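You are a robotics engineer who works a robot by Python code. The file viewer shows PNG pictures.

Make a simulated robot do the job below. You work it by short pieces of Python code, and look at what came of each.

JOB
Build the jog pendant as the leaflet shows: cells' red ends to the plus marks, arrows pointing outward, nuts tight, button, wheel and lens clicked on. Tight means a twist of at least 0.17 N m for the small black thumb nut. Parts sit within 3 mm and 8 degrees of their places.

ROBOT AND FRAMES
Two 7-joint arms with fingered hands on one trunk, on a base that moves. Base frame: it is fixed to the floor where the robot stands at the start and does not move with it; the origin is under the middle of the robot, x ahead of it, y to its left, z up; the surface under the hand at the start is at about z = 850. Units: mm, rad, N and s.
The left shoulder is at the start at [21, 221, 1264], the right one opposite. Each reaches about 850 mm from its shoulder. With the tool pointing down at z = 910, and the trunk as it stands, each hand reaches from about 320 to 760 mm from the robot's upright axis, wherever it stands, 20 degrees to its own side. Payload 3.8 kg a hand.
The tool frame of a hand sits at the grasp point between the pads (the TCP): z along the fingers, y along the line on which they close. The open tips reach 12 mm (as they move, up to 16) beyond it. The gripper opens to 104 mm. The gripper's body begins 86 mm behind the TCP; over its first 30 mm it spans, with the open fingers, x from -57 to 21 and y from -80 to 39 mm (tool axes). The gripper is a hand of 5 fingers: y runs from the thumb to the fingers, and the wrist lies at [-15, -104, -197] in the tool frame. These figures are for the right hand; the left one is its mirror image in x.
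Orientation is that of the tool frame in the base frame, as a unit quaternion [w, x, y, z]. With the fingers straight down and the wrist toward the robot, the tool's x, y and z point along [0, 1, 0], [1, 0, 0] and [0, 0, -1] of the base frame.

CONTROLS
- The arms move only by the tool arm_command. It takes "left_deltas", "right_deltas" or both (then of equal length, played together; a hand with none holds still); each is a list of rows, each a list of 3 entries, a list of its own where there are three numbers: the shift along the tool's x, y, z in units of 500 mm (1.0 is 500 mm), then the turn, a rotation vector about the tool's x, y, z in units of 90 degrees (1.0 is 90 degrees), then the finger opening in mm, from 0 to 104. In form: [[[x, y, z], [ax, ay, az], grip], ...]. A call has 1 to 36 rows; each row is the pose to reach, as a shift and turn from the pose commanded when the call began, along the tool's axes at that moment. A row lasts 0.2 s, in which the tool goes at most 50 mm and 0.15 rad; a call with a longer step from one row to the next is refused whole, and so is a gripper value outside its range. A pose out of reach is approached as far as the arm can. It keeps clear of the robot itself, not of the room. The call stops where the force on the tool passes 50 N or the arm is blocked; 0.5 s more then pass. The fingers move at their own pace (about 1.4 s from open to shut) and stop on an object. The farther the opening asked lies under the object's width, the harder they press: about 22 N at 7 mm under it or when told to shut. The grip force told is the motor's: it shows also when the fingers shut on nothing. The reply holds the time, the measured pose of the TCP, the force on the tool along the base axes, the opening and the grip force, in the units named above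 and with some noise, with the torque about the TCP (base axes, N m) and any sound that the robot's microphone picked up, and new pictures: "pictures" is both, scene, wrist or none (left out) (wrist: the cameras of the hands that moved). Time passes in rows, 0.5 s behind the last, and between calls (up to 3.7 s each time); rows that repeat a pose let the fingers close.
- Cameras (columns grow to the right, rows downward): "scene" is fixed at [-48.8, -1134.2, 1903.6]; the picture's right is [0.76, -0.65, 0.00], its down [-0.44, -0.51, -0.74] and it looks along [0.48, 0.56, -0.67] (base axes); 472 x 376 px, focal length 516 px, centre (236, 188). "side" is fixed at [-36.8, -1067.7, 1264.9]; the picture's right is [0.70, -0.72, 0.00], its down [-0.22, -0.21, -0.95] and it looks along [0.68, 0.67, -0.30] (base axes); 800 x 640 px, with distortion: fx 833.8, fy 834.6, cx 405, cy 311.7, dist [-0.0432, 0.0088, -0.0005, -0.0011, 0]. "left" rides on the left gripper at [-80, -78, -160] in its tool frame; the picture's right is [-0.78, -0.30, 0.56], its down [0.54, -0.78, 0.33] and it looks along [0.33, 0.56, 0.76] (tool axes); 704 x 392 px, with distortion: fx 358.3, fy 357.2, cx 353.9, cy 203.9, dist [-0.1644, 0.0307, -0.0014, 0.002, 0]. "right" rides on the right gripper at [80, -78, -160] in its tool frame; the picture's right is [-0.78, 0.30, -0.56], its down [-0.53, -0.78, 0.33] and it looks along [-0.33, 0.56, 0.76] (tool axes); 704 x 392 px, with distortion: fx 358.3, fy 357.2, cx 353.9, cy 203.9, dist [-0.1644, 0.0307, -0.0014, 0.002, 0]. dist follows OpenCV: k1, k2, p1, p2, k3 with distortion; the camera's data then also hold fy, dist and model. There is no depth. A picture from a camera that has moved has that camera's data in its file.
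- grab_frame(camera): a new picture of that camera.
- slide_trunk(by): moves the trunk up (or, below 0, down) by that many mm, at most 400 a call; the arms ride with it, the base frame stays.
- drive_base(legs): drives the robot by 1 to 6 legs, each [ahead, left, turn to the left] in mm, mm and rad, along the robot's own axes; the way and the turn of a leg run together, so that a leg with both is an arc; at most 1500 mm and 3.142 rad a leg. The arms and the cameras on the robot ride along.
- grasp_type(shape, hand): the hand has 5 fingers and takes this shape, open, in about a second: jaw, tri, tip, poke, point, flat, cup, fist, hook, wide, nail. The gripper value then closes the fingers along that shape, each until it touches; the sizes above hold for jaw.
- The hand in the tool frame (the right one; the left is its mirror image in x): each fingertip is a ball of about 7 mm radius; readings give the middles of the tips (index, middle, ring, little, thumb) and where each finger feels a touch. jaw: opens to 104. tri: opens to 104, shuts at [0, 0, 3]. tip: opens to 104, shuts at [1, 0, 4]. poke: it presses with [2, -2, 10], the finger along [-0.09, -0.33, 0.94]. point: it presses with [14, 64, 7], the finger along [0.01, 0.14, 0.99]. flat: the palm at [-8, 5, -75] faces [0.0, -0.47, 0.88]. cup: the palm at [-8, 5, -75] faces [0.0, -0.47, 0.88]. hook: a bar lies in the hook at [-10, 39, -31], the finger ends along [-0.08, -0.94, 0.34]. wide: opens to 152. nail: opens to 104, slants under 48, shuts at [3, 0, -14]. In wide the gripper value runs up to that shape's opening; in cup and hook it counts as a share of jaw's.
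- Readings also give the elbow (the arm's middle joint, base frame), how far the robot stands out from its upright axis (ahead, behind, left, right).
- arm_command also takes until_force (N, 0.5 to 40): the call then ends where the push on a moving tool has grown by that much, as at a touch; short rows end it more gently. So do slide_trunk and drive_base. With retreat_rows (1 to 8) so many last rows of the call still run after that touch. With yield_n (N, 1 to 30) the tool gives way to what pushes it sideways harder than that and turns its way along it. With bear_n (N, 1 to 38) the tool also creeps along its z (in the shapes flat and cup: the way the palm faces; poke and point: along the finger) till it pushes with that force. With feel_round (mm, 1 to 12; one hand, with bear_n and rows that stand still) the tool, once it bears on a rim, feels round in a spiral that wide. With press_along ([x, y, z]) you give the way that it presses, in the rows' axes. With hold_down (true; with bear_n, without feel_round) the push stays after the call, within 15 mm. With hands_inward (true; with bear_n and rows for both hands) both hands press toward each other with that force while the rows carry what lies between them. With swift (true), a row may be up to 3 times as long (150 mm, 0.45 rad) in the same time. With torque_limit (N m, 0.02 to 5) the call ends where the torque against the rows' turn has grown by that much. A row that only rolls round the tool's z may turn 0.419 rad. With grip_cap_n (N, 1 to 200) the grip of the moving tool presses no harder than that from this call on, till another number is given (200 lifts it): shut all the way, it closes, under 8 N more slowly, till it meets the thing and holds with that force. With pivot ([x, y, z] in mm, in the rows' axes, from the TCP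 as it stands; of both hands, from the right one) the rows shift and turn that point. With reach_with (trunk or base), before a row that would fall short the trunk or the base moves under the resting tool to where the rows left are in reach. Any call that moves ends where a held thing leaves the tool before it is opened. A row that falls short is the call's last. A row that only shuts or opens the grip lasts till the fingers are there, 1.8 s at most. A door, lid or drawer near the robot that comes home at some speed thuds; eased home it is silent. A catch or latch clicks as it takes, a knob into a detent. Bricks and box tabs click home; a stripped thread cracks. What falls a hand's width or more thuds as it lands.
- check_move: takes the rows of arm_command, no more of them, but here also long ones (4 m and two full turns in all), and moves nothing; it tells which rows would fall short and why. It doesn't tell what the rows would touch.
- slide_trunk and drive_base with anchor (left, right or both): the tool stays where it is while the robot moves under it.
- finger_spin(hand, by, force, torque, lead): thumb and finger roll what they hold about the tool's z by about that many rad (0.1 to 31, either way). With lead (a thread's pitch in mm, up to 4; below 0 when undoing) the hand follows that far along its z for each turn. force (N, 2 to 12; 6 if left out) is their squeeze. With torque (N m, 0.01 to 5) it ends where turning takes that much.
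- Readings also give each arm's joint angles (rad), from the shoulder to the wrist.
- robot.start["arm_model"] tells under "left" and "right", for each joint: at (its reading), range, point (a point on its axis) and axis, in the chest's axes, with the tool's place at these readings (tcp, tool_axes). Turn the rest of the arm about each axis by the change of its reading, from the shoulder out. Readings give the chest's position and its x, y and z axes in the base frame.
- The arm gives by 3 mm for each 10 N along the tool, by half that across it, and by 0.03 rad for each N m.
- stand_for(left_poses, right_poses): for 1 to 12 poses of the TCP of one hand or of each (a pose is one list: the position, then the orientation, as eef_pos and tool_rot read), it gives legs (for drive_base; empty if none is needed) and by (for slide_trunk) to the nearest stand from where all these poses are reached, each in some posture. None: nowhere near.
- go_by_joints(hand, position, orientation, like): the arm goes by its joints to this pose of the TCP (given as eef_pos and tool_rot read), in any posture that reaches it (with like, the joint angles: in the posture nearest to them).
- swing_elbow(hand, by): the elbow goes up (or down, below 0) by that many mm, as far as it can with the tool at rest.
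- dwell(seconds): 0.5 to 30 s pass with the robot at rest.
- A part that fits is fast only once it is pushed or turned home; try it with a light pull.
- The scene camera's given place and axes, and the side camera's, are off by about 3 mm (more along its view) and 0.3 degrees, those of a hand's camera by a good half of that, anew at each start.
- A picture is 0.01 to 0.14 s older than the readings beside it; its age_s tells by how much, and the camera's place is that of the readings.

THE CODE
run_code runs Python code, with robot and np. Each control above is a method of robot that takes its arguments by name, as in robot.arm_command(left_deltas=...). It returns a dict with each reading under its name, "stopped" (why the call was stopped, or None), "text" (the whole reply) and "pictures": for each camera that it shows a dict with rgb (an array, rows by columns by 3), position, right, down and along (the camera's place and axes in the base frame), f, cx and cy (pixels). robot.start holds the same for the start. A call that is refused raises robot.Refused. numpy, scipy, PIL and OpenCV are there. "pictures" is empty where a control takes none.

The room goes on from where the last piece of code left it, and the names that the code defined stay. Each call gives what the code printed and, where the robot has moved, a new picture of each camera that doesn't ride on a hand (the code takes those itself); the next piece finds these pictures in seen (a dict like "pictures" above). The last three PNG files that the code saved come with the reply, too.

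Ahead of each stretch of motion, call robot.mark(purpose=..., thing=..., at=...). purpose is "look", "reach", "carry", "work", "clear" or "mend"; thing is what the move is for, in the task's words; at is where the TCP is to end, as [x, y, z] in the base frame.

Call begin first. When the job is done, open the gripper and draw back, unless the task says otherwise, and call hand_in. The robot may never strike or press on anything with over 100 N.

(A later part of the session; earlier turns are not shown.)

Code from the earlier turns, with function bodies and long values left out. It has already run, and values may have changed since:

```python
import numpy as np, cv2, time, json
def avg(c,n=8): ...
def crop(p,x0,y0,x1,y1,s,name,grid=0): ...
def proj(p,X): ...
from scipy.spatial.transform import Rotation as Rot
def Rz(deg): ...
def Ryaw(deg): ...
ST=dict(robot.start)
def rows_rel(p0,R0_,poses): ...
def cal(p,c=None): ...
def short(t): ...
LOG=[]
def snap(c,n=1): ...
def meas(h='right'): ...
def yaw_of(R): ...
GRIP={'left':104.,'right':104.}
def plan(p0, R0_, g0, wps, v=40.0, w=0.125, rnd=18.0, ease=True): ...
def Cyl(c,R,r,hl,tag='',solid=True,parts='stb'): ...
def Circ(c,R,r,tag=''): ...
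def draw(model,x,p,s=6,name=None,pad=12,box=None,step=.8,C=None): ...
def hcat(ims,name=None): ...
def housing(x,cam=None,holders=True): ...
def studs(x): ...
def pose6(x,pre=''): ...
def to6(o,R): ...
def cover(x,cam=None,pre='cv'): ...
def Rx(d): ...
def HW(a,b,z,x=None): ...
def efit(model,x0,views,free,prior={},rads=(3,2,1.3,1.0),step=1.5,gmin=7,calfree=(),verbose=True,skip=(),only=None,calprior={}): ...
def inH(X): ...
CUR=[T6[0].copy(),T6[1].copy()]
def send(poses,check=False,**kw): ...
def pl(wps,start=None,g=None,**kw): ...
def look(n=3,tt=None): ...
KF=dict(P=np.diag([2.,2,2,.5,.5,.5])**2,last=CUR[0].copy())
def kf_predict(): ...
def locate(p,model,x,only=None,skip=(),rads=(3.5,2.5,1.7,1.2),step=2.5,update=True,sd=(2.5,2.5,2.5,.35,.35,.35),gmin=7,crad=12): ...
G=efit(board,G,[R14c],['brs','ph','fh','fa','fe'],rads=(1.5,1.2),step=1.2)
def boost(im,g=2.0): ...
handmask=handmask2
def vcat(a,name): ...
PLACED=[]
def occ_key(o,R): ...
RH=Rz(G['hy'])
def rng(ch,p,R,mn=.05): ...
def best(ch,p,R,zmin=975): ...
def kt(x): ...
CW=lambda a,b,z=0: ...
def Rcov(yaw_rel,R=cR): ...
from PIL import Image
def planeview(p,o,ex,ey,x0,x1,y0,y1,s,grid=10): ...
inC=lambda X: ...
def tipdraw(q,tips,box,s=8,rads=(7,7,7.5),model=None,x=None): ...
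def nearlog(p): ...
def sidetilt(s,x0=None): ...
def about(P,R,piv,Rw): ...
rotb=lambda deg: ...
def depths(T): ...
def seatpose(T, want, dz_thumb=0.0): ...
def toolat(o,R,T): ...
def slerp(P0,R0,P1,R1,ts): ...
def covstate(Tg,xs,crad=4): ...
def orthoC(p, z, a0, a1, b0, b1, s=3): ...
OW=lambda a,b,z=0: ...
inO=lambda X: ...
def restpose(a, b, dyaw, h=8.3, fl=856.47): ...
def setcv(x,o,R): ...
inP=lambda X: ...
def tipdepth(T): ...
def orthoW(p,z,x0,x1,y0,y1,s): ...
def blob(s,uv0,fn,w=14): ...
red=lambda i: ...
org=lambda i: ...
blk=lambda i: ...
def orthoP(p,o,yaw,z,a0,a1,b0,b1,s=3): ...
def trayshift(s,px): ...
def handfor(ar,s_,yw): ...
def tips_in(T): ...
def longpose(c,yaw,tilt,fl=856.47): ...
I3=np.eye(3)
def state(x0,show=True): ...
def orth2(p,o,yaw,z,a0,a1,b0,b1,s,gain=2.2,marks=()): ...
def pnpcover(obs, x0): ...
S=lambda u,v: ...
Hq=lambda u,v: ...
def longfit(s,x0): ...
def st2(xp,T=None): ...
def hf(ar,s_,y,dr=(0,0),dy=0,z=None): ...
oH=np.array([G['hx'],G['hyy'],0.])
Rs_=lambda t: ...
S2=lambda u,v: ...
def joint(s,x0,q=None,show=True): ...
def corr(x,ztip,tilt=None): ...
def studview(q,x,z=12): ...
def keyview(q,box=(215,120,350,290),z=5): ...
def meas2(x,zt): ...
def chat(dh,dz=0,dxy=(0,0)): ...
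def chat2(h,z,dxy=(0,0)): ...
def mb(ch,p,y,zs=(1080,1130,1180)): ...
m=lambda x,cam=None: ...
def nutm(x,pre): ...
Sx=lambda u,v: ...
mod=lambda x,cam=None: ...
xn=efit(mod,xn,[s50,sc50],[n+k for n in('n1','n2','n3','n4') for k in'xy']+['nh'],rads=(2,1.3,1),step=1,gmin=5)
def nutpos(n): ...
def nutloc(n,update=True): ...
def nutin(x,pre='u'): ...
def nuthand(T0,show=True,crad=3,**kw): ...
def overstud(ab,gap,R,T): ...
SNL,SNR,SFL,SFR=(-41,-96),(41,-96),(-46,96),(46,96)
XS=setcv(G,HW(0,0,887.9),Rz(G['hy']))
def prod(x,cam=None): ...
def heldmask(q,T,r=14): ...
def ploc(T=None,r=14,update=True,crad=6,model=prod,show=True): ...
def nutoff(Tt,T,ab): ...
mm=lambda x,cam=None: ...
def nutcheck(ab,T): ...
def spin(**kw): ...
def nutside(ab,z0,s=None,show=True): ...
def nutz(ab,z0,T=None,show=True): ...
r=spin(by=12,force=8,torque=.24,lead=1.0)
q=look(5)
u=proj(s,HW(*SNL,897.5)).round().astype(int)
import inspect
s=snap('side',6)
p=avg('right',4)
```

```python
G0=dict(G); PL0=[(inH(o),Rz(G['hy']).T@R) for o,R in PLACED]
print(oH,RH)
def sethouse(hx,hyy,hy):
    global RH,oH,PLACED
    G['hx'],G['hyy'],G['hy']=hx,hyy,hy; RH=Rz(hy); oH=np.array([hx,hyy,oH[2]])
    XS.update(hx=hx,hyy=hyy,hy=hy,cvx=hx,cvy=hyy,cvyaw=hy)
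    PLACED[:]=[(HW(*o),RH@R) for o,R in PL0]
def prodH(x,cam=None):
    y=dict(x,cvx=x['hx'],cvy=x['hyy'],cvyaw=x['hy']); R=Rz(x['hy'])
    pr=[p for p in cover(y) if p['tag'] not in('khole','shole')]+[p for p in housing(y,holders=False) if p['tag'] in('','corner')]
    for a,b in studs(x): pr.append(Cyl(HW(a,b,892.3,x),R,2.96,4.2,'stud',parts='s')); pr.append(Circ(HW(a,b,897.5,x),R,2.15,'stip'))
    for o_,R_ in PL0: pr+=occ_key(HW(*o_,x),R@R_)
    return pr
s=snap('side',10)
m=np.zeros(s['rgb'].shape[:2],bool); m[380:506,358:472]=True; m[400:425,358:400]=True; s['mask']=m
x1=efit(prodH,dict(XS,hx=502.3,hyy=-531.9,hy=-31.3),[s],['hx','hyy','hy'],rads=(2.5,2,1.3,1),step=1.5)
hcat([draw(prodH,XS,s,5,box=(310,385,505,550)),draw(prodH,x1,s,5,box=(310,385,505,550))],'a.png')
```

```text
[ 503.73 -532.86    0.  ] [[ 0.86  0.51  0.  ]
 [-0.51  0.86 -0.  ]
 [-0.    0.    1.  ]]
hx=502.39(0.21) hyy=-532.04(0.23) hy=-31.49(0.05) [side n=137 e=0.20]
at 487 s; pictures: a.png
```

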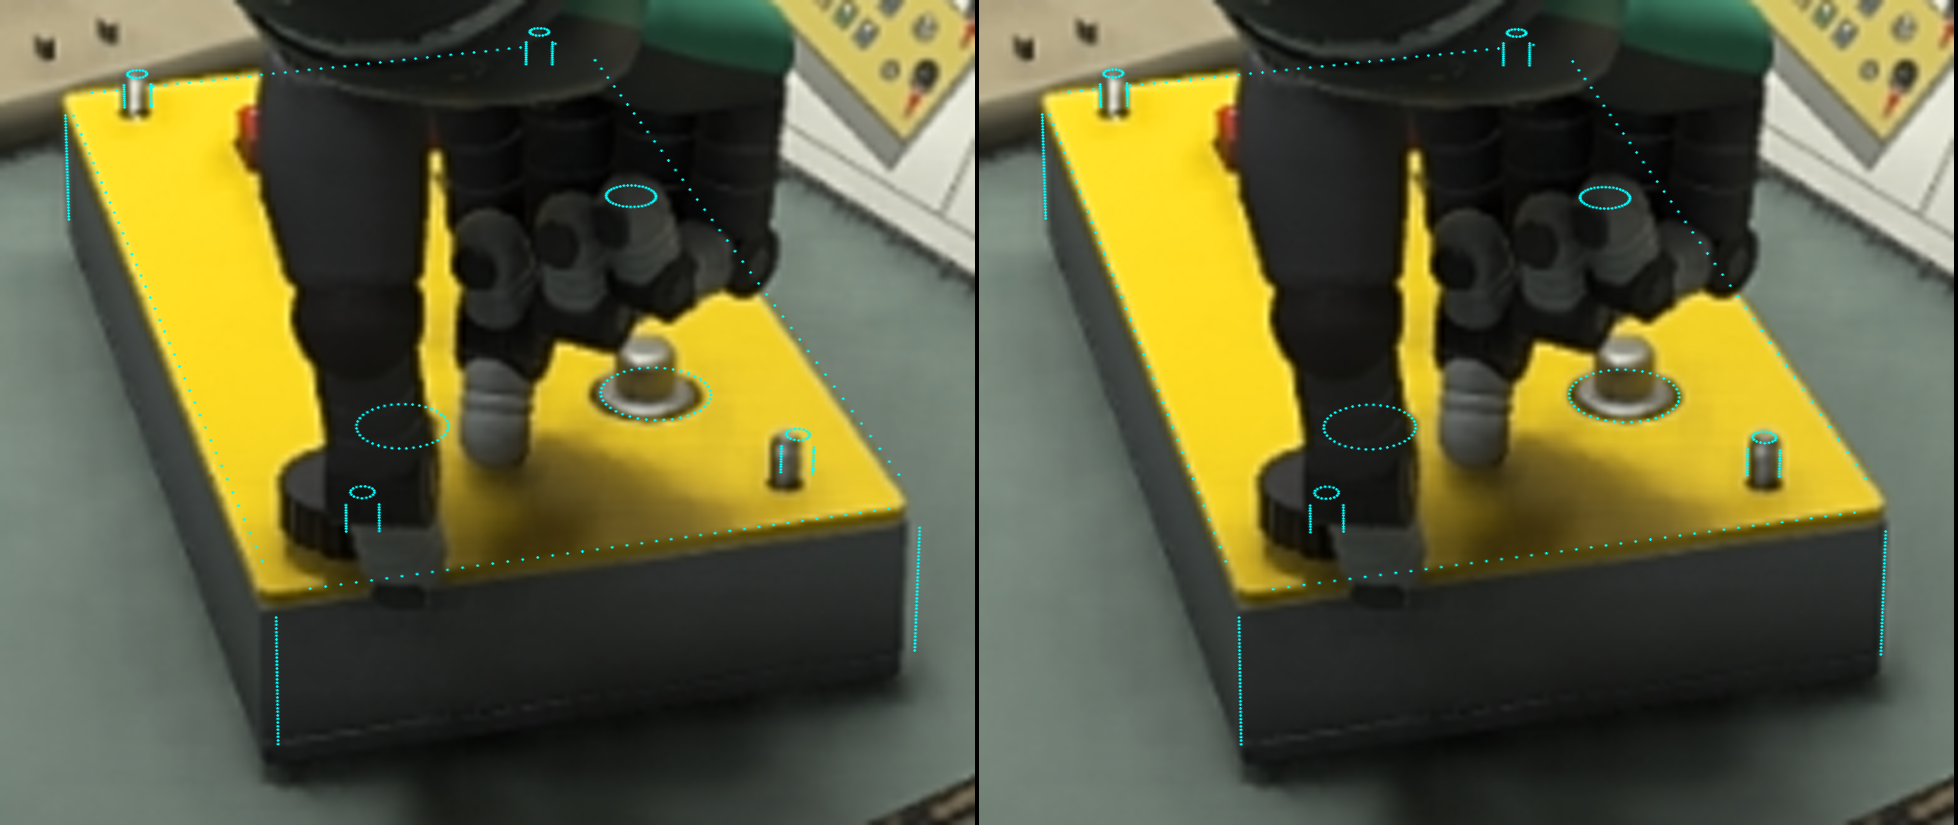

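```python
sethouse(x1['hx'],x1['hyy'],x1['hy'])
p_,R_=meas(); CUR[0]=(p_+np.array(ST['right_eef_pos']))/2; CUR[1]=R_; KF['last']=CUR[0].copy(); GRIP['right']=33
print(CUR,yaw_of(R_))
q=look(5); 
# mask nut
mk=np.zeros((392,704),np.uint8); u=proj(q,HW(*SNL,897)); cv2.circle(mk,(int(u[0]),int(u[1])),32,1,-1); m0=q['mask'].copy(); q['mask']=q['mask']|(mk>0)
q=locate(q,prod,XS,update=False,crad=8,step=2)
print(q['T'][0],yaw_of(q['T'][1]),np.degrees(Rot.from_matrix(q['T'][1]@Ryaw(yaw_of(q['T'][1])).T).as_rotvec()))
q['mask']=handmask(q,q['T'][:2],ST['right_fingertips'])
xu=dict(xn,**{'u'+k:float(v) for k,v in to6(HW(*SNL,901),I3).items()}); m_=lambda x,cam=None:nutin(x)
xu=efit(m_,xu,[q],['uz','ux','uy'],prior={'ux':.15,'uy':.15},rads=(3,2,1.2),step=1,gmin=4)
mm=lambda x,cam=None:nutin(x)+prod(XS)
Image.fromarray(draw(mm,xu,q,3,box=(200,0,460,350))).save('a.png')
Image.fromarray(boost(crop(q,270,225,360,320,10,'tmp_.jpg'),1.6)).save('b.png')
Image.fromarray(boost(draw(mm,xu,s,14,box=(355,455,420,515)),1.6)).save('c.png')
```

```text
[array([ 431.69, -603.6 ,  899.37]), array([[-0.41,  0.91,  0.02],
       [ 0.91,  0.41,  0.01],
       [ 0.  ,  0.03, -1.  ]])] 23.899794792528095
 [v98 n=185 e=0.20]
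   cal v98 [ 2.03  0.03  2.01 -0.22 -0.13  0.07] sd [0.42 0.52 0.41 0.12 0.1  0.06]
   true-aim [ 1.74 -1.65 -0.81] turn [-0.01  0.23 -0.13]
[ 433.43 -605.25  898.56] 23.76839555831478 [ 0.71 -1.05  0.  ]
uz=900.99(0.26) ux=417.29(0.14) uy=-592.40(0.07) [v98 n=96 e=0.37]
at 487 s; pictures: a.png, b.png, c.png
```

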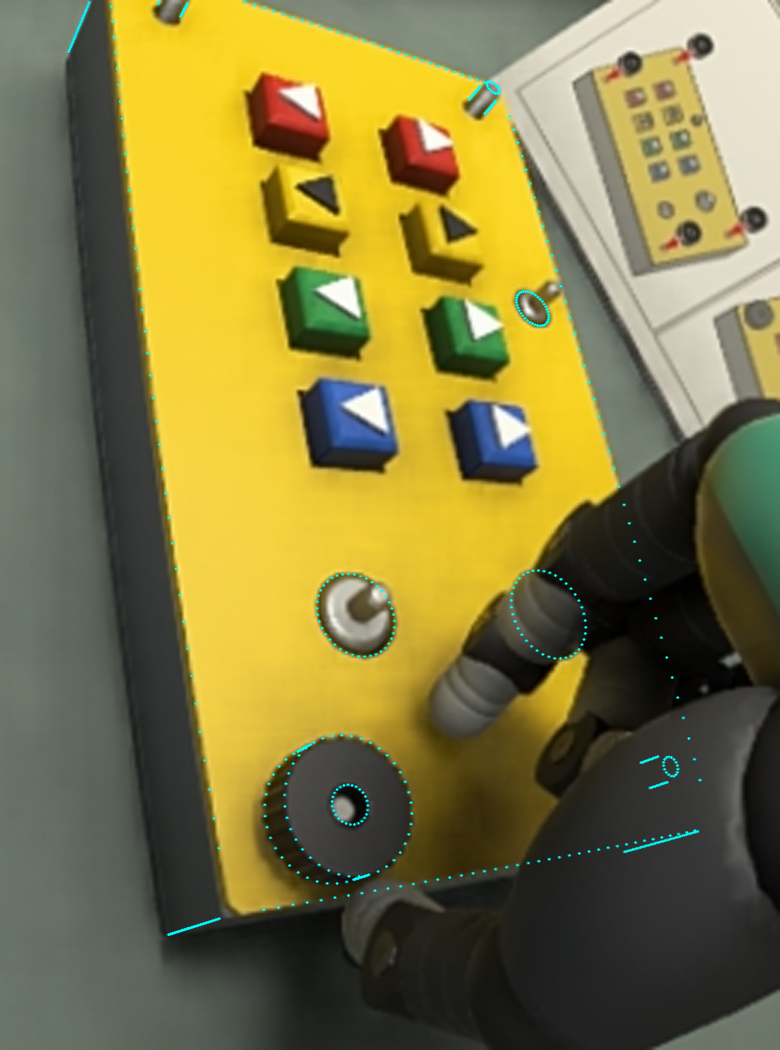

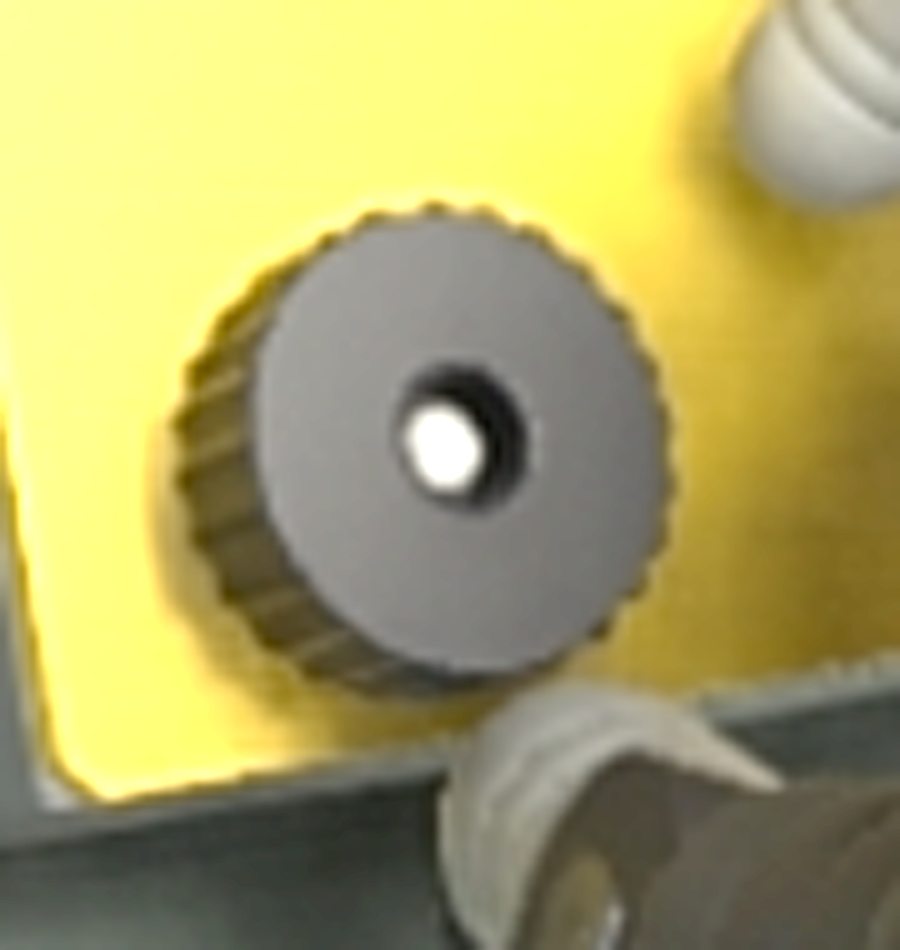

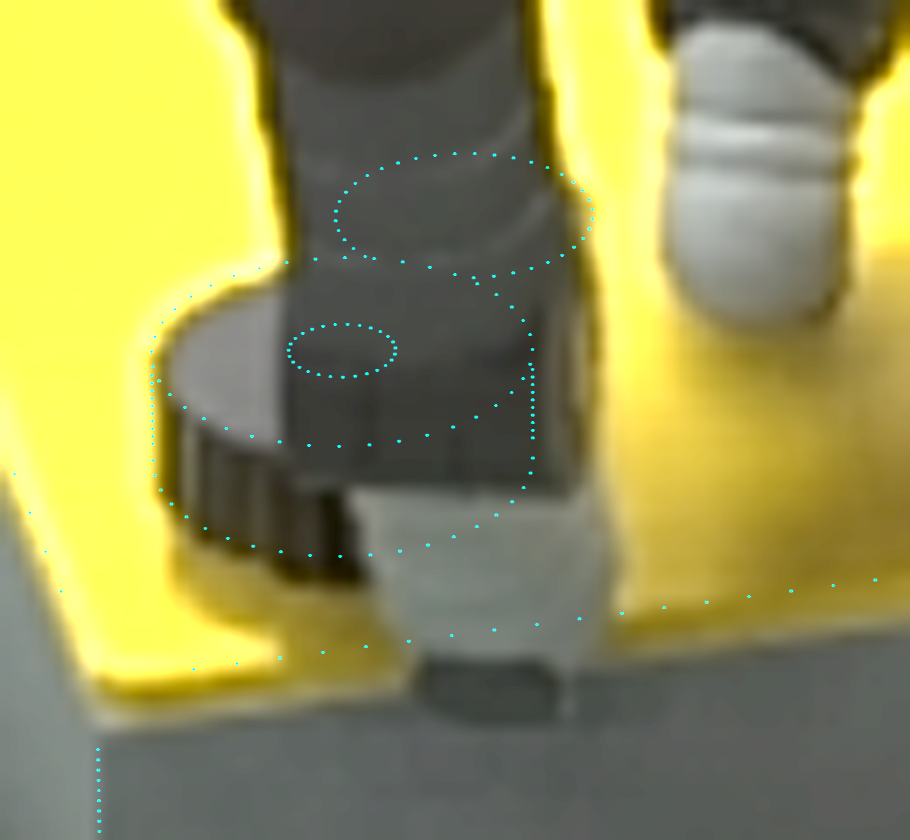

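```python
rs=[robot.grab_frame(camera='scene') for i in range(6)]
print(rs[0].keys())
for r in rs: print(r.get('time_s'),r.get('right_ft_torque'),r.get('right_force'))
print(rs[0]['text'][:600])
for l in LOG[-12:]: print(l['time_s'],l['right_ft_torque'],l['right_force'],l['right_grip_width'],l['right_grip_force'],l['right_fingertips'][0],l['right_fingertips'][4],l['right_shape'])
```

```text
dict_keys(['stopped', 'text', 'taken', 'pictures'])
None None None
None None None
None None None
None None None
None None None
None None None
taken
365.5 [0.03, 0.0, 0.02] [0.9, -0.4, 1.0] 27.9 0.1 [0.2, 20.0, 4.0] [-0.5, -23.1, 2.6] tip
367.4 [-0.03, -0.03, -0.03] [0.1, 0.5, -0.3] 27.9 0.1 [0.2, 20.0, 4.0] [-0.5, -23.1, 2.6] tip
369.5 [0.01, 0.03, -0.01] [0.1, -0.5, -0.4] 27.9 0.0 [0.2, 20.0, 4.0] [-0.5, -23.1, 2.6] tip
373.0 [0.0, -0.04, -0.01] [0.3, -0.3, -0.3] 27.9 0.0 [0.2, 20.0, 4.0] [-0.5, -23.1, 2.6] tip
374.5 [-0.01, -0.02, 0.0] [-0.4, 0.5, 1.1] 27.9 0.0 [0.2, 20.0, 4.0] [-0.5, -23.1, 2.6] tip
377.4 [0.01, -0.06, 0.0] [2.8, -0.1, 1.1] 27.0 0.0 [0.2, 20.0, 4.0] [-0.5, -23.1, 2.6] tip
379.7 [0.0, 0.02, -0.02] [-0.6, 0.1, -0.6] 35.1 0.2 [0.1, 26.3, 4.2] [-0.2, -26.3, 2.5] tip
382.8 [0.02, 0.02, -0.02] [-0.2, -1.3, 0.9] 18.5 10.1 [-0.3, 17.4, 4.2] [-0.1, -17.1, 2.7] tip
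385.6 [-0.01, 0.02, 0.02] [-0.4, -1.0, 0.1] 18.4 9.3 [-0.3, 17.4, 4.2] [-0.1, -17.1, 2.7] tip
388.3 [0.01, -0.02, 0.0] [0.7, -0.4, 2.0] 18.4 10.2 [-0.3, 17.4, 4.2] [-0.1, -17.1, 2.7] tip
424.3 [0.02, -0.03, -0.04] [-0.1, 0.6, -0.9] 23.2 0.0 [9.2, 20.0, 3.5] [-9.0, -19.7, 3.0] tip
486.9 [0.03, -0.03, 0.0] [-1.5, 0.0, 1.7] 32.8 0.1 [-0.3, 22.7, 3.7] [0.4, -24.3, 3.1] tip
at 487 s; pictures: none, as the robot has not moved
```

```python
CUR[0]=q['T'][0].copy(); CUR[1]=Rot.from_rotvec((Rot.from_matrix(q['T'][1]@CUR[1].T).as_rotvec())/2).as_matrix()@CUR[1]; KF['last']=CUR[0].copy()
NT=900.9
R=Ryaw(28); tgt=HW(*SNL,NT)-R@np.array([1.2,1.4,-0.7]); print(tgt)
robot.mark(purpose='reach',thing='thumb nut',at=tgt.round(1).tolist())
mid=(CUR[0]+tgt)/2-3*R[:,1]; mid[2]=903.5
ps=pl([(CUR[0]+[0,0,4.5]-2*R[:,1],Ryaw(24.5),38),(mid,Ryaw(26),38),(tgt+[0,0,1.5],R,38),(tgt,R,38)],v=6,rnd=3)
r=send(ps,check=True)
q=ploc((np.array([1,1.4,-1.]),),15)
print('nut in tool',q['T'][1].T@(HW(*SNL,NT)-q['T'][0]))
```

```text
[ 416.61 -594.2   900.2 ]
t 488.4 stopped: None | pos [415.3, -591.7, 899.0] F [1.0, -0.2, 0.4] T [0.0, -0.01, 0.02] w 38.7 gf 0.1 | q [1.635, 2.108, -1.857, 1.906, 1.986, -0.787, -0.88] elbow [22.0, -587.6, 1194.8]
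   > right_touch: [[3.3, 28.6, 12.2], -, -, -, -]
   > right joints allow a turn about the tool's z of: [0.349, -2.618]
   aim [ 416.61 -594.2   900.2 ] cam-aim [ 0.51  1.58 -1.32] eef-aim [-1.31  2.5  -1.2 ] turn [-0.11 -0.33  0.08] 6 rows; tips [0.4, 26.1, 4.5] [0.2, -26.2, 3.5]
 [v99 n=193 e=0.17]
   cal v99 [-0.43  0.08  1.01 -0.05  0.04 -0.06] sd [0.35 0.57 0.44 0.12 0.09 0.06]
   true-aim [ 0.38 -0.1  -0.97] turn [-0.08 -0.01  0.01]
nut in tool [ 1.46  1.11 -1.67]
at 488 s; pictures: scene, side, b.png
```

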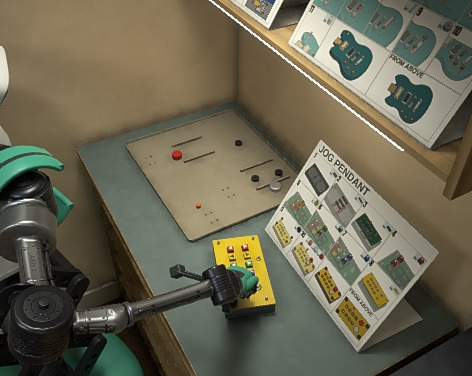

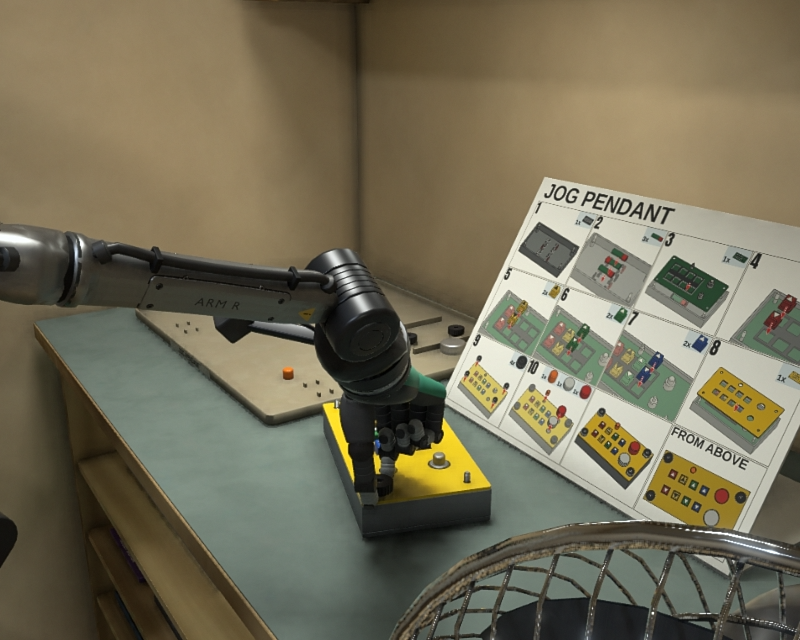

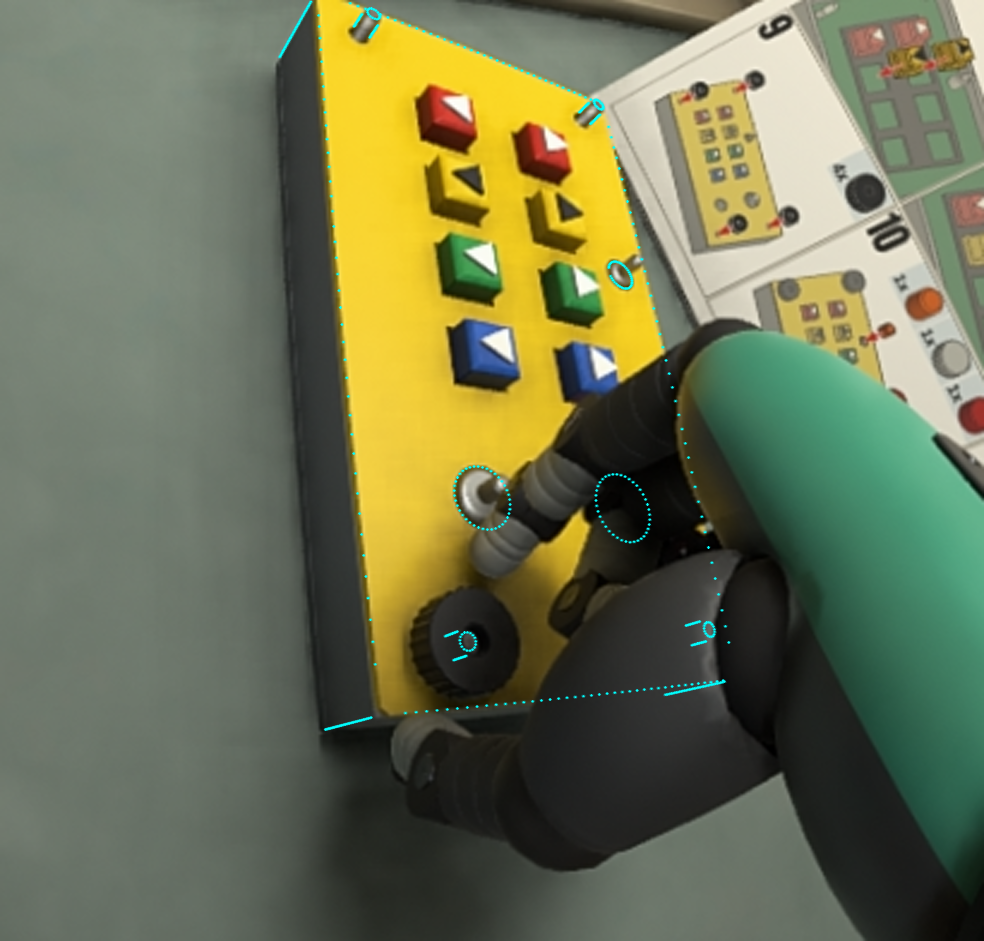

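```python
NC=np.array([1.2,1.3,-.7])
def about(ab,yaw,z=None,nc=None):
    nc=NC if nc is None else nc
    R=Ryaw(yaw); p=HW(*ab,NT)-R@nc
    if z is not None: p[2]=z
    return p,R
for y1 in (15,5,-5,-15,-30,45,60,75,90):
    ys=np.linspace(28,y1,8)[1:]
    ps=[(*about(SNL,y),38) for y in ys]
    c=robot.check_move(right_deltas=rows_rel(CUR[0],CUR[1],ps)); print(y1,short(c['text']))
print({k:(v['range']) for k,v in enumerate(robot.start['arm_model']['right']['joints'])} if 'joints' in robot.start['arm_model']['right'] else robot.start['arm_model']['right'])
```

```text
15 every row is in reach
5 every row is in reach
-5 every row is in reach
-15 every row is in reach
-30 every row is in reach
45 every row is in reach
60 every row is in reach
75 every row is in reach
90 every row is in reach
{'at': [0.58486, 2.08148, -0.54542, 2.34433, 1.5317, -0.76201, 0.66933], 'range': [[-1.15192, 2.96706], [-0.40143, 2.56563], [-2.56563, 2.56563], [0.03491, 2.51327], [-2.86234, 2.86234], [-2.00713, 2.00713], [-3.00197, 3.00197]], 'point': [[39.8, -152.0, 0.3], [39.8, -221.0, 0.3], [16.1, -297.4, 36.0], [-10.5, -483.2, 122.1], [95.7, -462.0, 109.9], [291.4, -366.5, 61.5], [326.2, -366.5, 18.9]], 'axis': [[0.0, -1.0, 0.0001], [-0.8337, -0.0001, -0.5522], [-0.2699, -0.8724, 0.4075], [0.0207, 0.4179, 0.9083], [0.8773, 0.4282, -0.217], [0.48, -0.7844, 0.3929], [0.6333, -0.0001, -0.7739]], 'slides': [False, False, False, False, False, False, False], 'tcp': [403.6, -351.5, -131.4], 'tool_axes': [[0.0003, 1.0, 0.0], [0.9992, -0.0003, 0.04], [0.04, 0.0, -0.9992]]}
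at 488 s; pictures: scene, side
```

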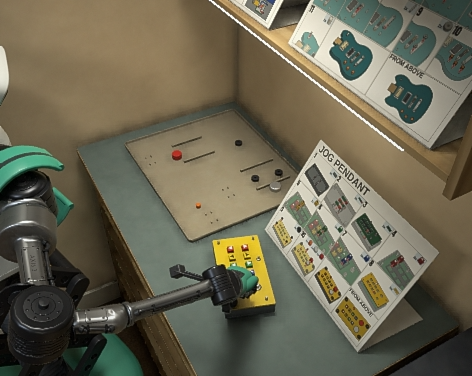

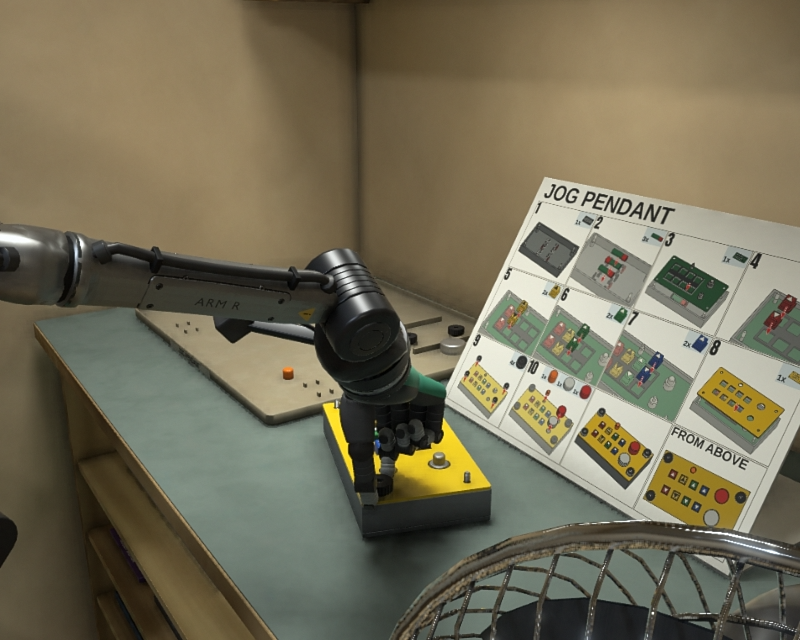

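```python
robot.mark(purpose='work',thing='thumb nut',at=about(SNL,10)[0].round(1).tolist())
p,R=about(SNL,28,900.6)
r=send([(p,R,10)]*3,grip_cap_n=18)
pa=look(6)
ps=[(*about(SNL,y,900.6),10) for y in np.linspace(28,10,10)[1:]]
r=send(ps,torque_limit=0.23)
pb=look(6)
hcat([boost(crop(k,280,210,400,330,7,'tmp_.jpg'),1.5) for k in(pa,pb)],'a.png')
```

```text
t 489.5 stopped: None | pos [414.8, -590.7, 900.0] F [1.2, 2.3, -0.3] T [-0.02, -0.03, 0.04] w 22.1 gf 17.7 | q [1.635, 2.108, -1.855, 1.906, 1.986, -0.789, -0.878] elbow [22.0, -587.6, 1194.8]
   > right_mean force: [0.77, 1.06, -0.03]
   > right_touch: [[-1.6, 12.6, 3.2], -, -, -, [0.1, -11.9, 1.8]]
   > right joints allow a turn about the tool's z of: [0.349, -2.618]
   aim [ 416.7  -594.15  900.6 ] cam-aim [-0.45  2.14 -0.71] eef-aim [-1.9   3.45 -0.6 ] turn [ 0.05 -0.17  0.01] 3 rows; tips [-0.2, 15.6, 2.9] [0.7, -15.7, 1.1]
t 491.6 stopped: None | pos [415.2, -590.6, 900.3] F [3.1, 0.9, -0.1] T [0.07, -0.03, 0.09] w 19.3 gf 17.9 | q [1.487, 2.157, -1.789, 2.037, 1.742, -0.581, -0.389] elbow [11.4, -582.4, 1217.8]
   > right_touch: [[0.9, 12.6, 4.4], -, -, -, [-1.5, -12.0, 2.1]]
   > right joints allow a turn about the tool's z of: [0.175, -2.967]
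   aim [ 416.21 -593.89  900.6 ] cam-aim [1.18 2.47 0.11] eef-aim [-1.01  3.29 -0.3 ] turn [ 0.11 -0.21  0.45] 9 rows; tips [1.3, 16.2, 3.8] [-2.4, -15.8, 2.6]
at 492 s; pictures: scene, side, a.png
```

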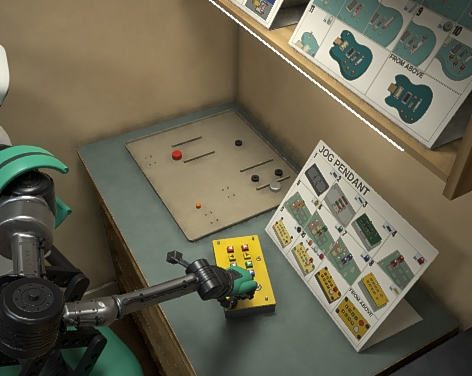

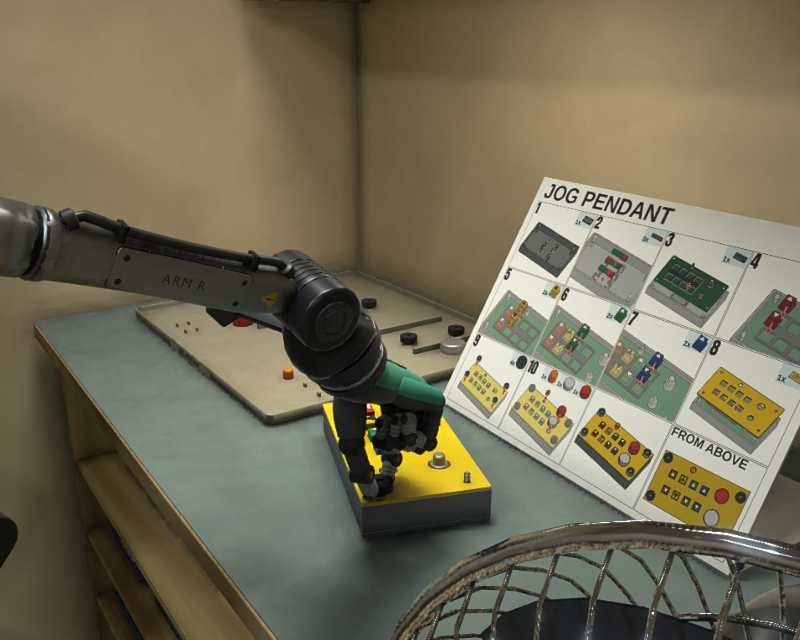

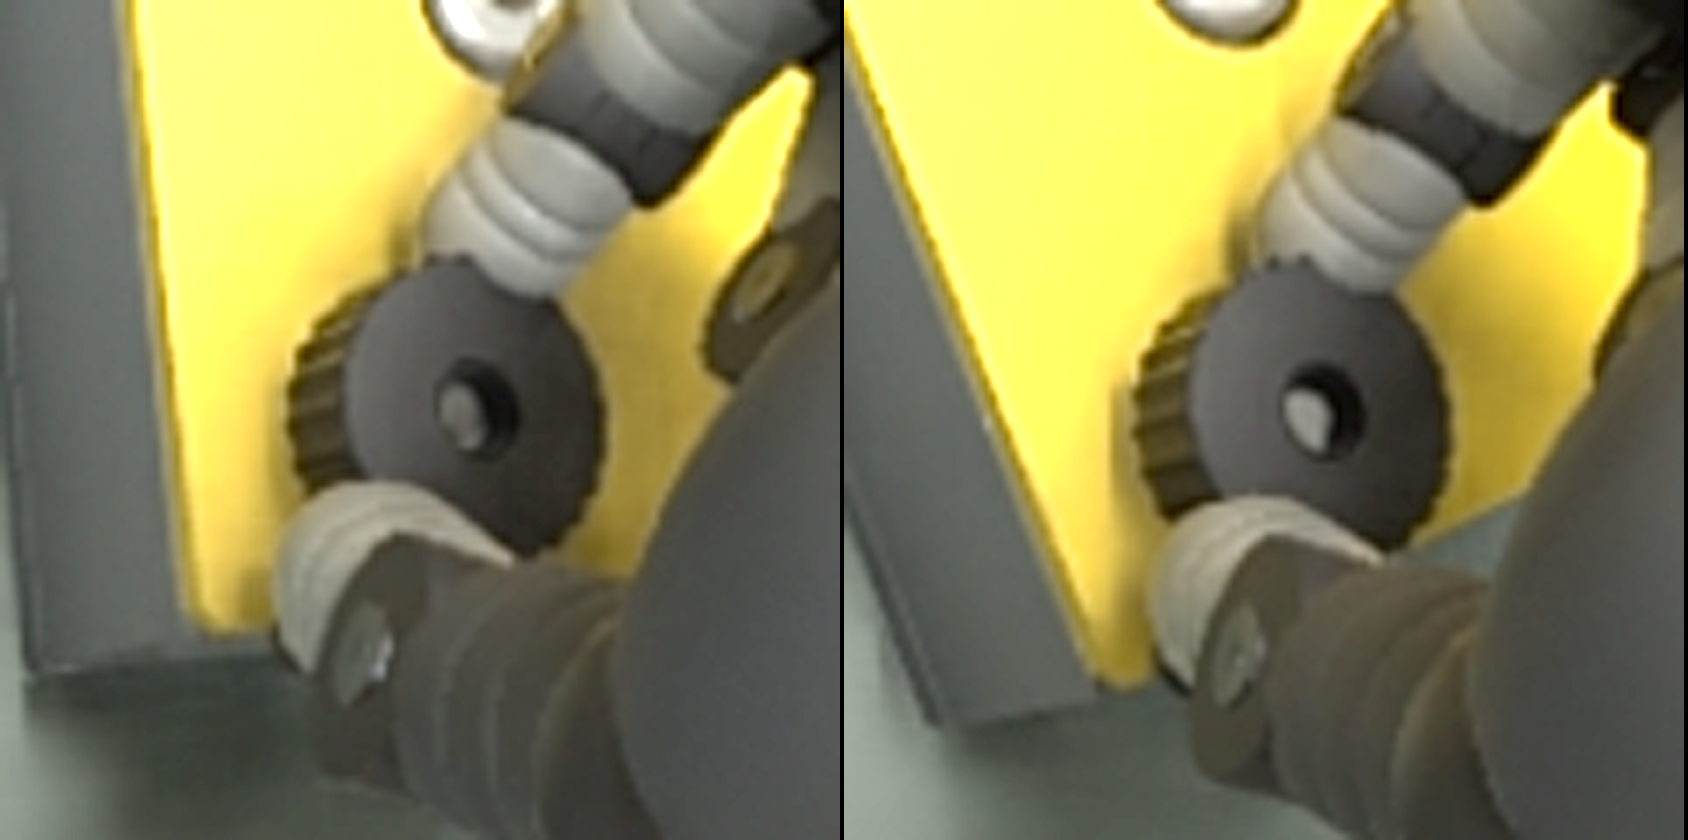

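```python
def loc2(p,T=(np.array([1,1.4,-1.]),),r=15,verbose=True):
    q=dict(p); q['mask']=q['mask']|(heldmask(q,T,r)>0)
    return locate(q,prod,XS,update=False,crad=6,step=2)
def nutfit(q,ab,z0=900.9):
    q=dict(q); q['mask']=handmask(q,q['T'][:2],ST['right_fingertips'])
    xu=dict(xn,**{'u'+k:float(v) for k,v in to6(HW(*ab,z0),I3).items()})
    xu=efit(lambda x,cam=None:nutin(x),xu,[q],['ux','uy'],rads=(2,1.2),step=1,gmin=4,verbose=False); return pose6(xu,'u')[0]
def unwrap(q,c,r=12.1):
    a0=np.degrees(np.arctan2(*(q['position']-c)[1::-1])); an=np.arange(-180,180,.5); zz=np.arange(1.5,-10,-.1)
    X=c+np.stack([r*np.cos(np.radians(an))[None]+0*zz[:,None],r*np.sin(np.radians(an))[None]+0*zz[:,None],zz[:,None]+0*an[None]],-1)
    uv=proj(q,X).astype(np.float32); im=cv2.remap(q['f32'],uv[...,0],uv[...,1],cv2.INTER_CUBIC); return an,zz,im,a0
qa,qb=loc2(pa),loc2(pb); ims=[]
for k in(qa,qb):
    c=nutfit(k,SNL); an,zz,im,a0=unwrap(k,c); print(c,a0,yaw_of(k['T'][1]))
    ims.append(cv2.resize(np.clip(im*4,0,255).astype(np.uint8)[:,440:],None,fx=4,fy=2))
vcat(ims,'a.png')
```

```text
[v100 n=196 e=0.18]
   cal v100 [-0.47 -0.74  1.19 -0.05 -0.04 -0.04] sd [0.35 0.57 0.45 0.13 0.09 0.06]
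   true-aim [ 1.13  0.49 -1.01] turn [-0.03  0.07 18.02]
 [v101 n=161 e=0.14]
   cal v101 [ 0.01  0.06  0.62  0.31 -0.28 -0.3 ] sd [0.35 0.64 0.43 0.15 0.09 0.05]
   true-aim [ 0.8   0.99 -0.7 ] turn [0.14 0.04 0.5 ]
[ 417.22 -592.5   900.9 ] 162.45109128750764 28.019992621189207
[ 417.26 -592.4   900.9 ] 145.009529584196 10.497024967002442
at 492 s; pictures: a.png
```

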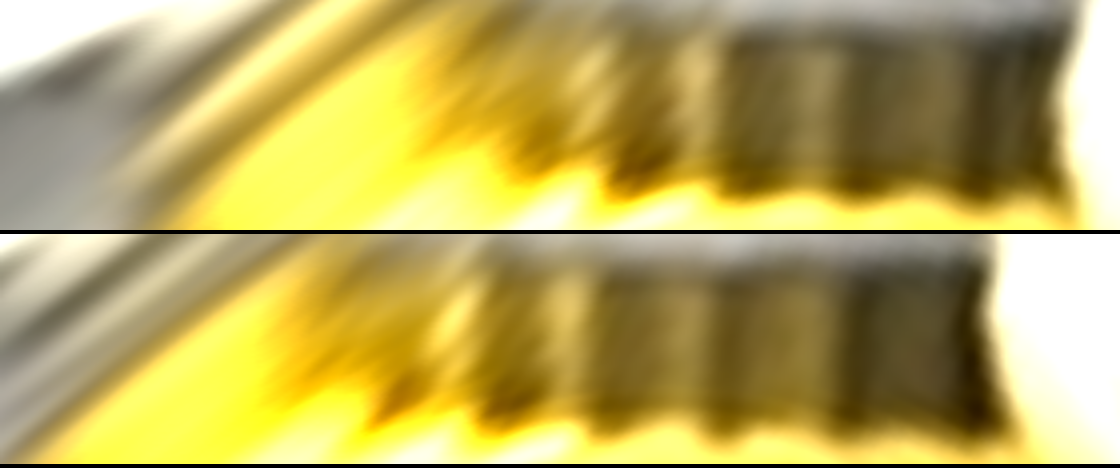

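```python
ps=[(*about(SNL,y,900.6),10) for y in np.linspace(10,-6,9)[1:]]
r=send(ps,torque_limit=0.16,check=True)
pc=look(6); qc=loc2(pc)
c=nutfit(qc,SNL); an,zz,im,a0=unwrap(qc,c); print(c,a0,yaw_of(qc['T'][1]),qc['T'][1].T@(c-qc['T'][0]))
ims.append(cv2.resize(np.clip(im*4,0,255).astype(np.uint8)[:,440:],None,fx=4,fy=2))
vcat(ims,'a.png'); Image.fromarray(boost(crop(pc,280,210,400,330,7,'tmp_.jpg'),1.5)).save('b.png')
```

```text
t 494.9 stopped: None | pos [417.0, -589.4, 901.0] F [7.6, 4.6, -0.1] T [0.03, -0.04, 0.0] w 12.4 gf 14.8 | q [1.422, 2.173, -1.763, 2.145, 1.292, -0.536, 0.278] elbow [6.2, -579.2, 1225.1]
   > right_touch: [[1.3, 2.3, 0.9], -, -, -, -]
   > right joints allow a turn about the tool's z of: [2.443, 0.0]
   aim [ 415.87 -593.54  900.6 ] cam-aim [1.65 3.4  0.32] eef-aim [1.13 4.14 0.4 ] turn [ 0.   -0.19  0.22] 8 rows; tips [2.5, 5.4, 1.2] [7.6, 1.5, -3.1]
 [v102 n=101 e=0.08]
   cal v102 [ 0.33 -3.99  2.64  0.09  0.1  -0.06] sd [0.66 0.77 0.55 0.19 0.15 0.05]
   true-aim [ 5.12  0.31 -0.24] turn [-0.09 -0.1   0.06]
[ 416.98 -592.61  900.9 ] 126.74055157935622 -5.9365783512950205 [ 0.2  -4.05 -0.55]
at 495 s; pictures: scene, side, a.png, b.png
```

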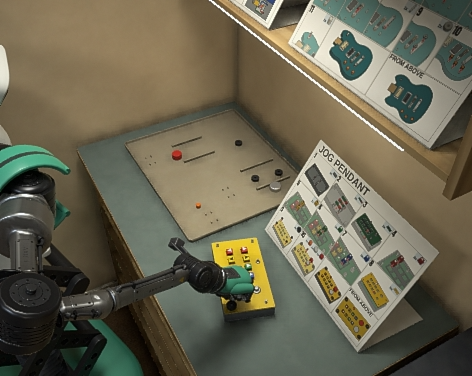

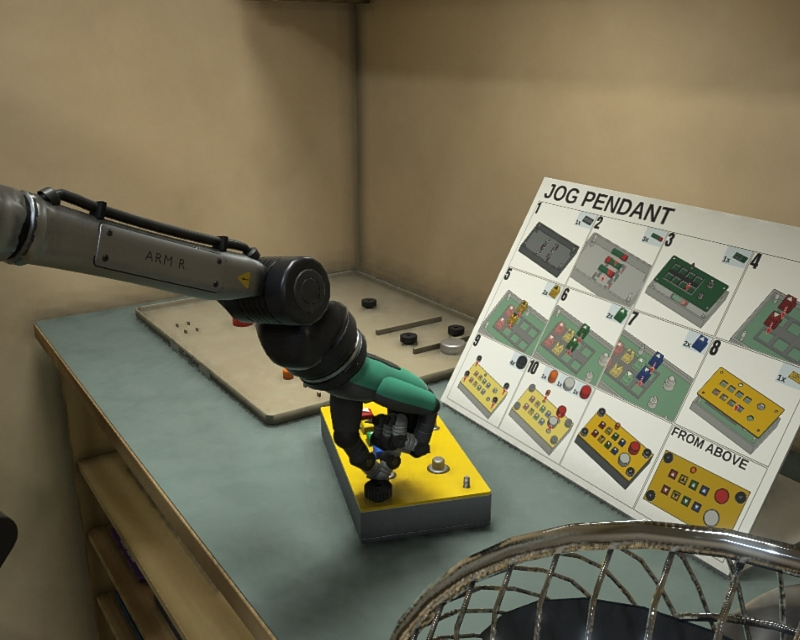

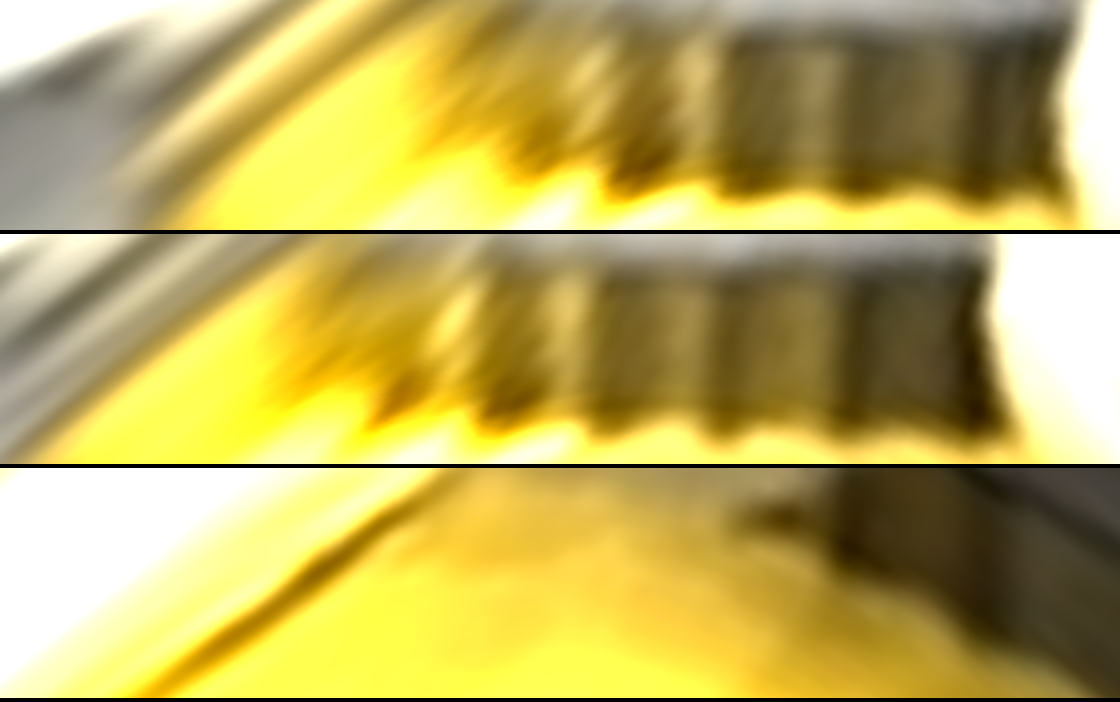

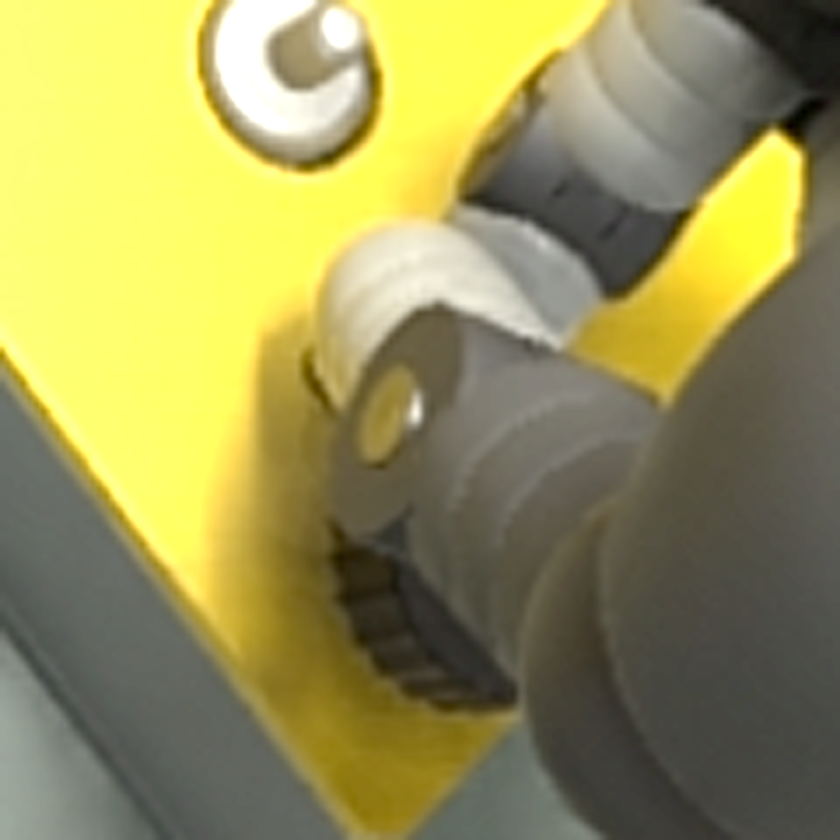

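```python
def refit(show=True,dx=(0,0,0),rads=(4,3,2,1.3,1),box=None):
    s=snap('side',10); P_,R_=CUR; m=np.zeros(s['rgb'].shape[:2],np.uint8)
    pts=np.array([[x_,y_,z_] for x_,y_,z_ in [(-14,-40,12),(14,-40,12),(-14,36,12),(14,36,12),(-58,-20,-35),(-58,45,-35),(-60,-70,-130),(-60,70,-110),(25,70,-110),(25,-70,-130)]],float)
    cv2.fillConvexPoly(m,cv2.convexHull(proj(s,P_+pts@R_.T).astype(np.float32)).astype(np.int32),1); s['mask']=m>0
    x0=dict(XS,hx=G['hx']+dx[0],hyy=G['hyy']+dx[1],hy=G['hy']+dx[2])
    x1=efit(prodH,x0,[s],['hx','hyy','hy'],rads=rads,step=1.5)
    print('   shift',round(x1['hx']-G['hx'],2),round(x1['hyy']-G['hyy'],2),round(x1['hy']-G['hy'],2))
    if show: Image.fromarray(draw(prodH,x1,s,5,box=(305,380,510,560))).save('c.png')
    return x1,s
x1,s=refit(dx=(-5,-3,0))
```

```text
hx=495.27(0.28) hyy=-537.82(0.16) hy=-31.48(0.17) [side n=132 e=0.10]
   shift -7.13 -5.78 0.01
at 495 s; pictures: c.png
```

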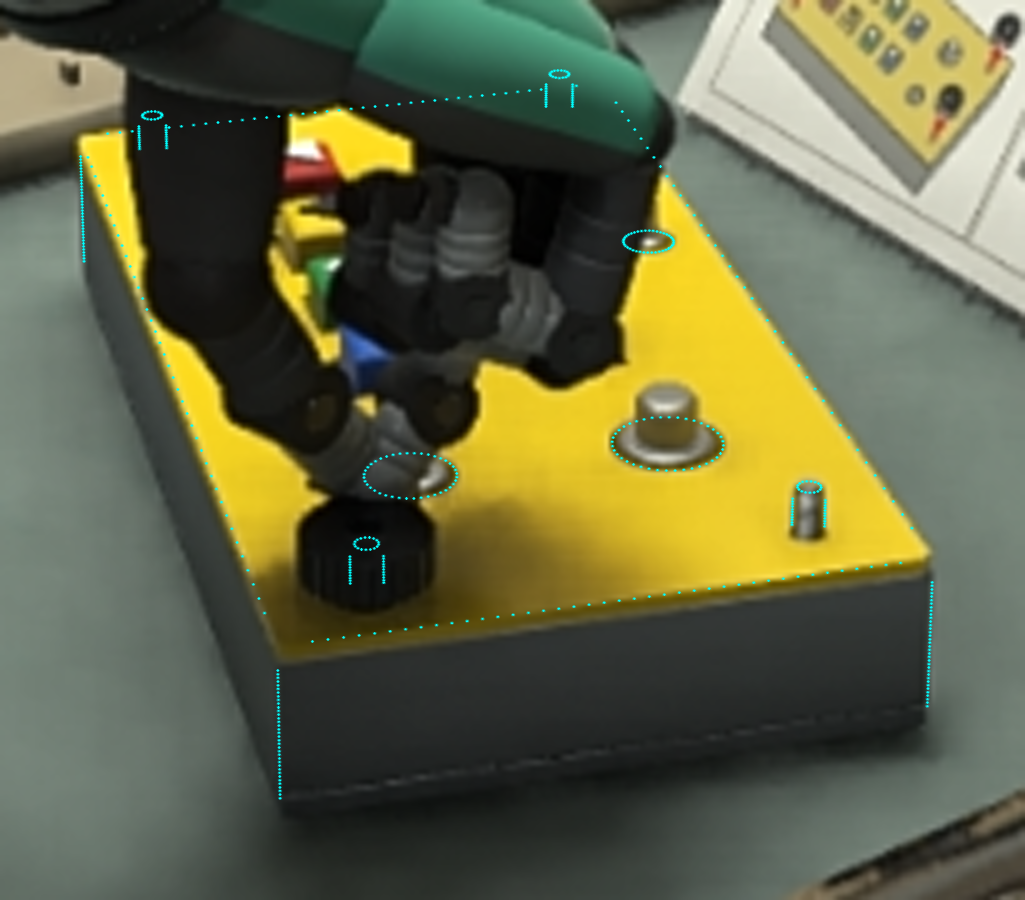

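```python
sethouse(x1['hx'],x1['hyy'],x1['hy'])
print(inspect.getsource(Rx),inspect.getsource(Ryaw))
q=look(5); q['mask']=q['mask']|(heldmask(q,(np.array([-6,-6,-1.]),),17)>0)
q=locate(q,prod,XS,update=False,crad=8,step=2); Image.fromarray(draw(prod,XS,q,2,box=(0,0,560,392))).save('b.png')
print(q['T'][0],CUR[0])
PC=np.array([1.2,1.3,2.7])
def pinch(ab,yaw,z=896.0,tilt=5,d=(0,0)):
    R=Ryaw(yaw)@Rx(-tilt); return HW(*ab,z)+np.r_[d,0]-R@PC,R
print(pinch(SNL,68), pinch(SNL,68)[1]@[0,-17,0])
```

```text
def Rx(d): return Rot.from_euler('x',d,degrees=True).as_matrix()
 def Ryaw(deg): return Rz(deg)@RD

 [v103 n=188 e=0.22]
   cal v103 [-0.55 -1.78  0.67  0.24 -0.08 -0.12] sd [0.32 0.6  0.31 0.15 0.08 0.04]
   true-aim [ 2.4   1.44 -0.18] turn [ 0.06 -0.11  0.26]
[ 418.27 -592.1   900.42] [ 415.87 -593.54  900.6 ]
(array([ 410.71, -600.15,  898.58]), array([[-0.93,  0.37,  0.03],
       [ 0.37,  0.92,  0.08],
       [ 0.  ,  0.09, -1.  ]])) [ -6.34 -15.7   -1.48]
at 495 s; pictures: b.png
```

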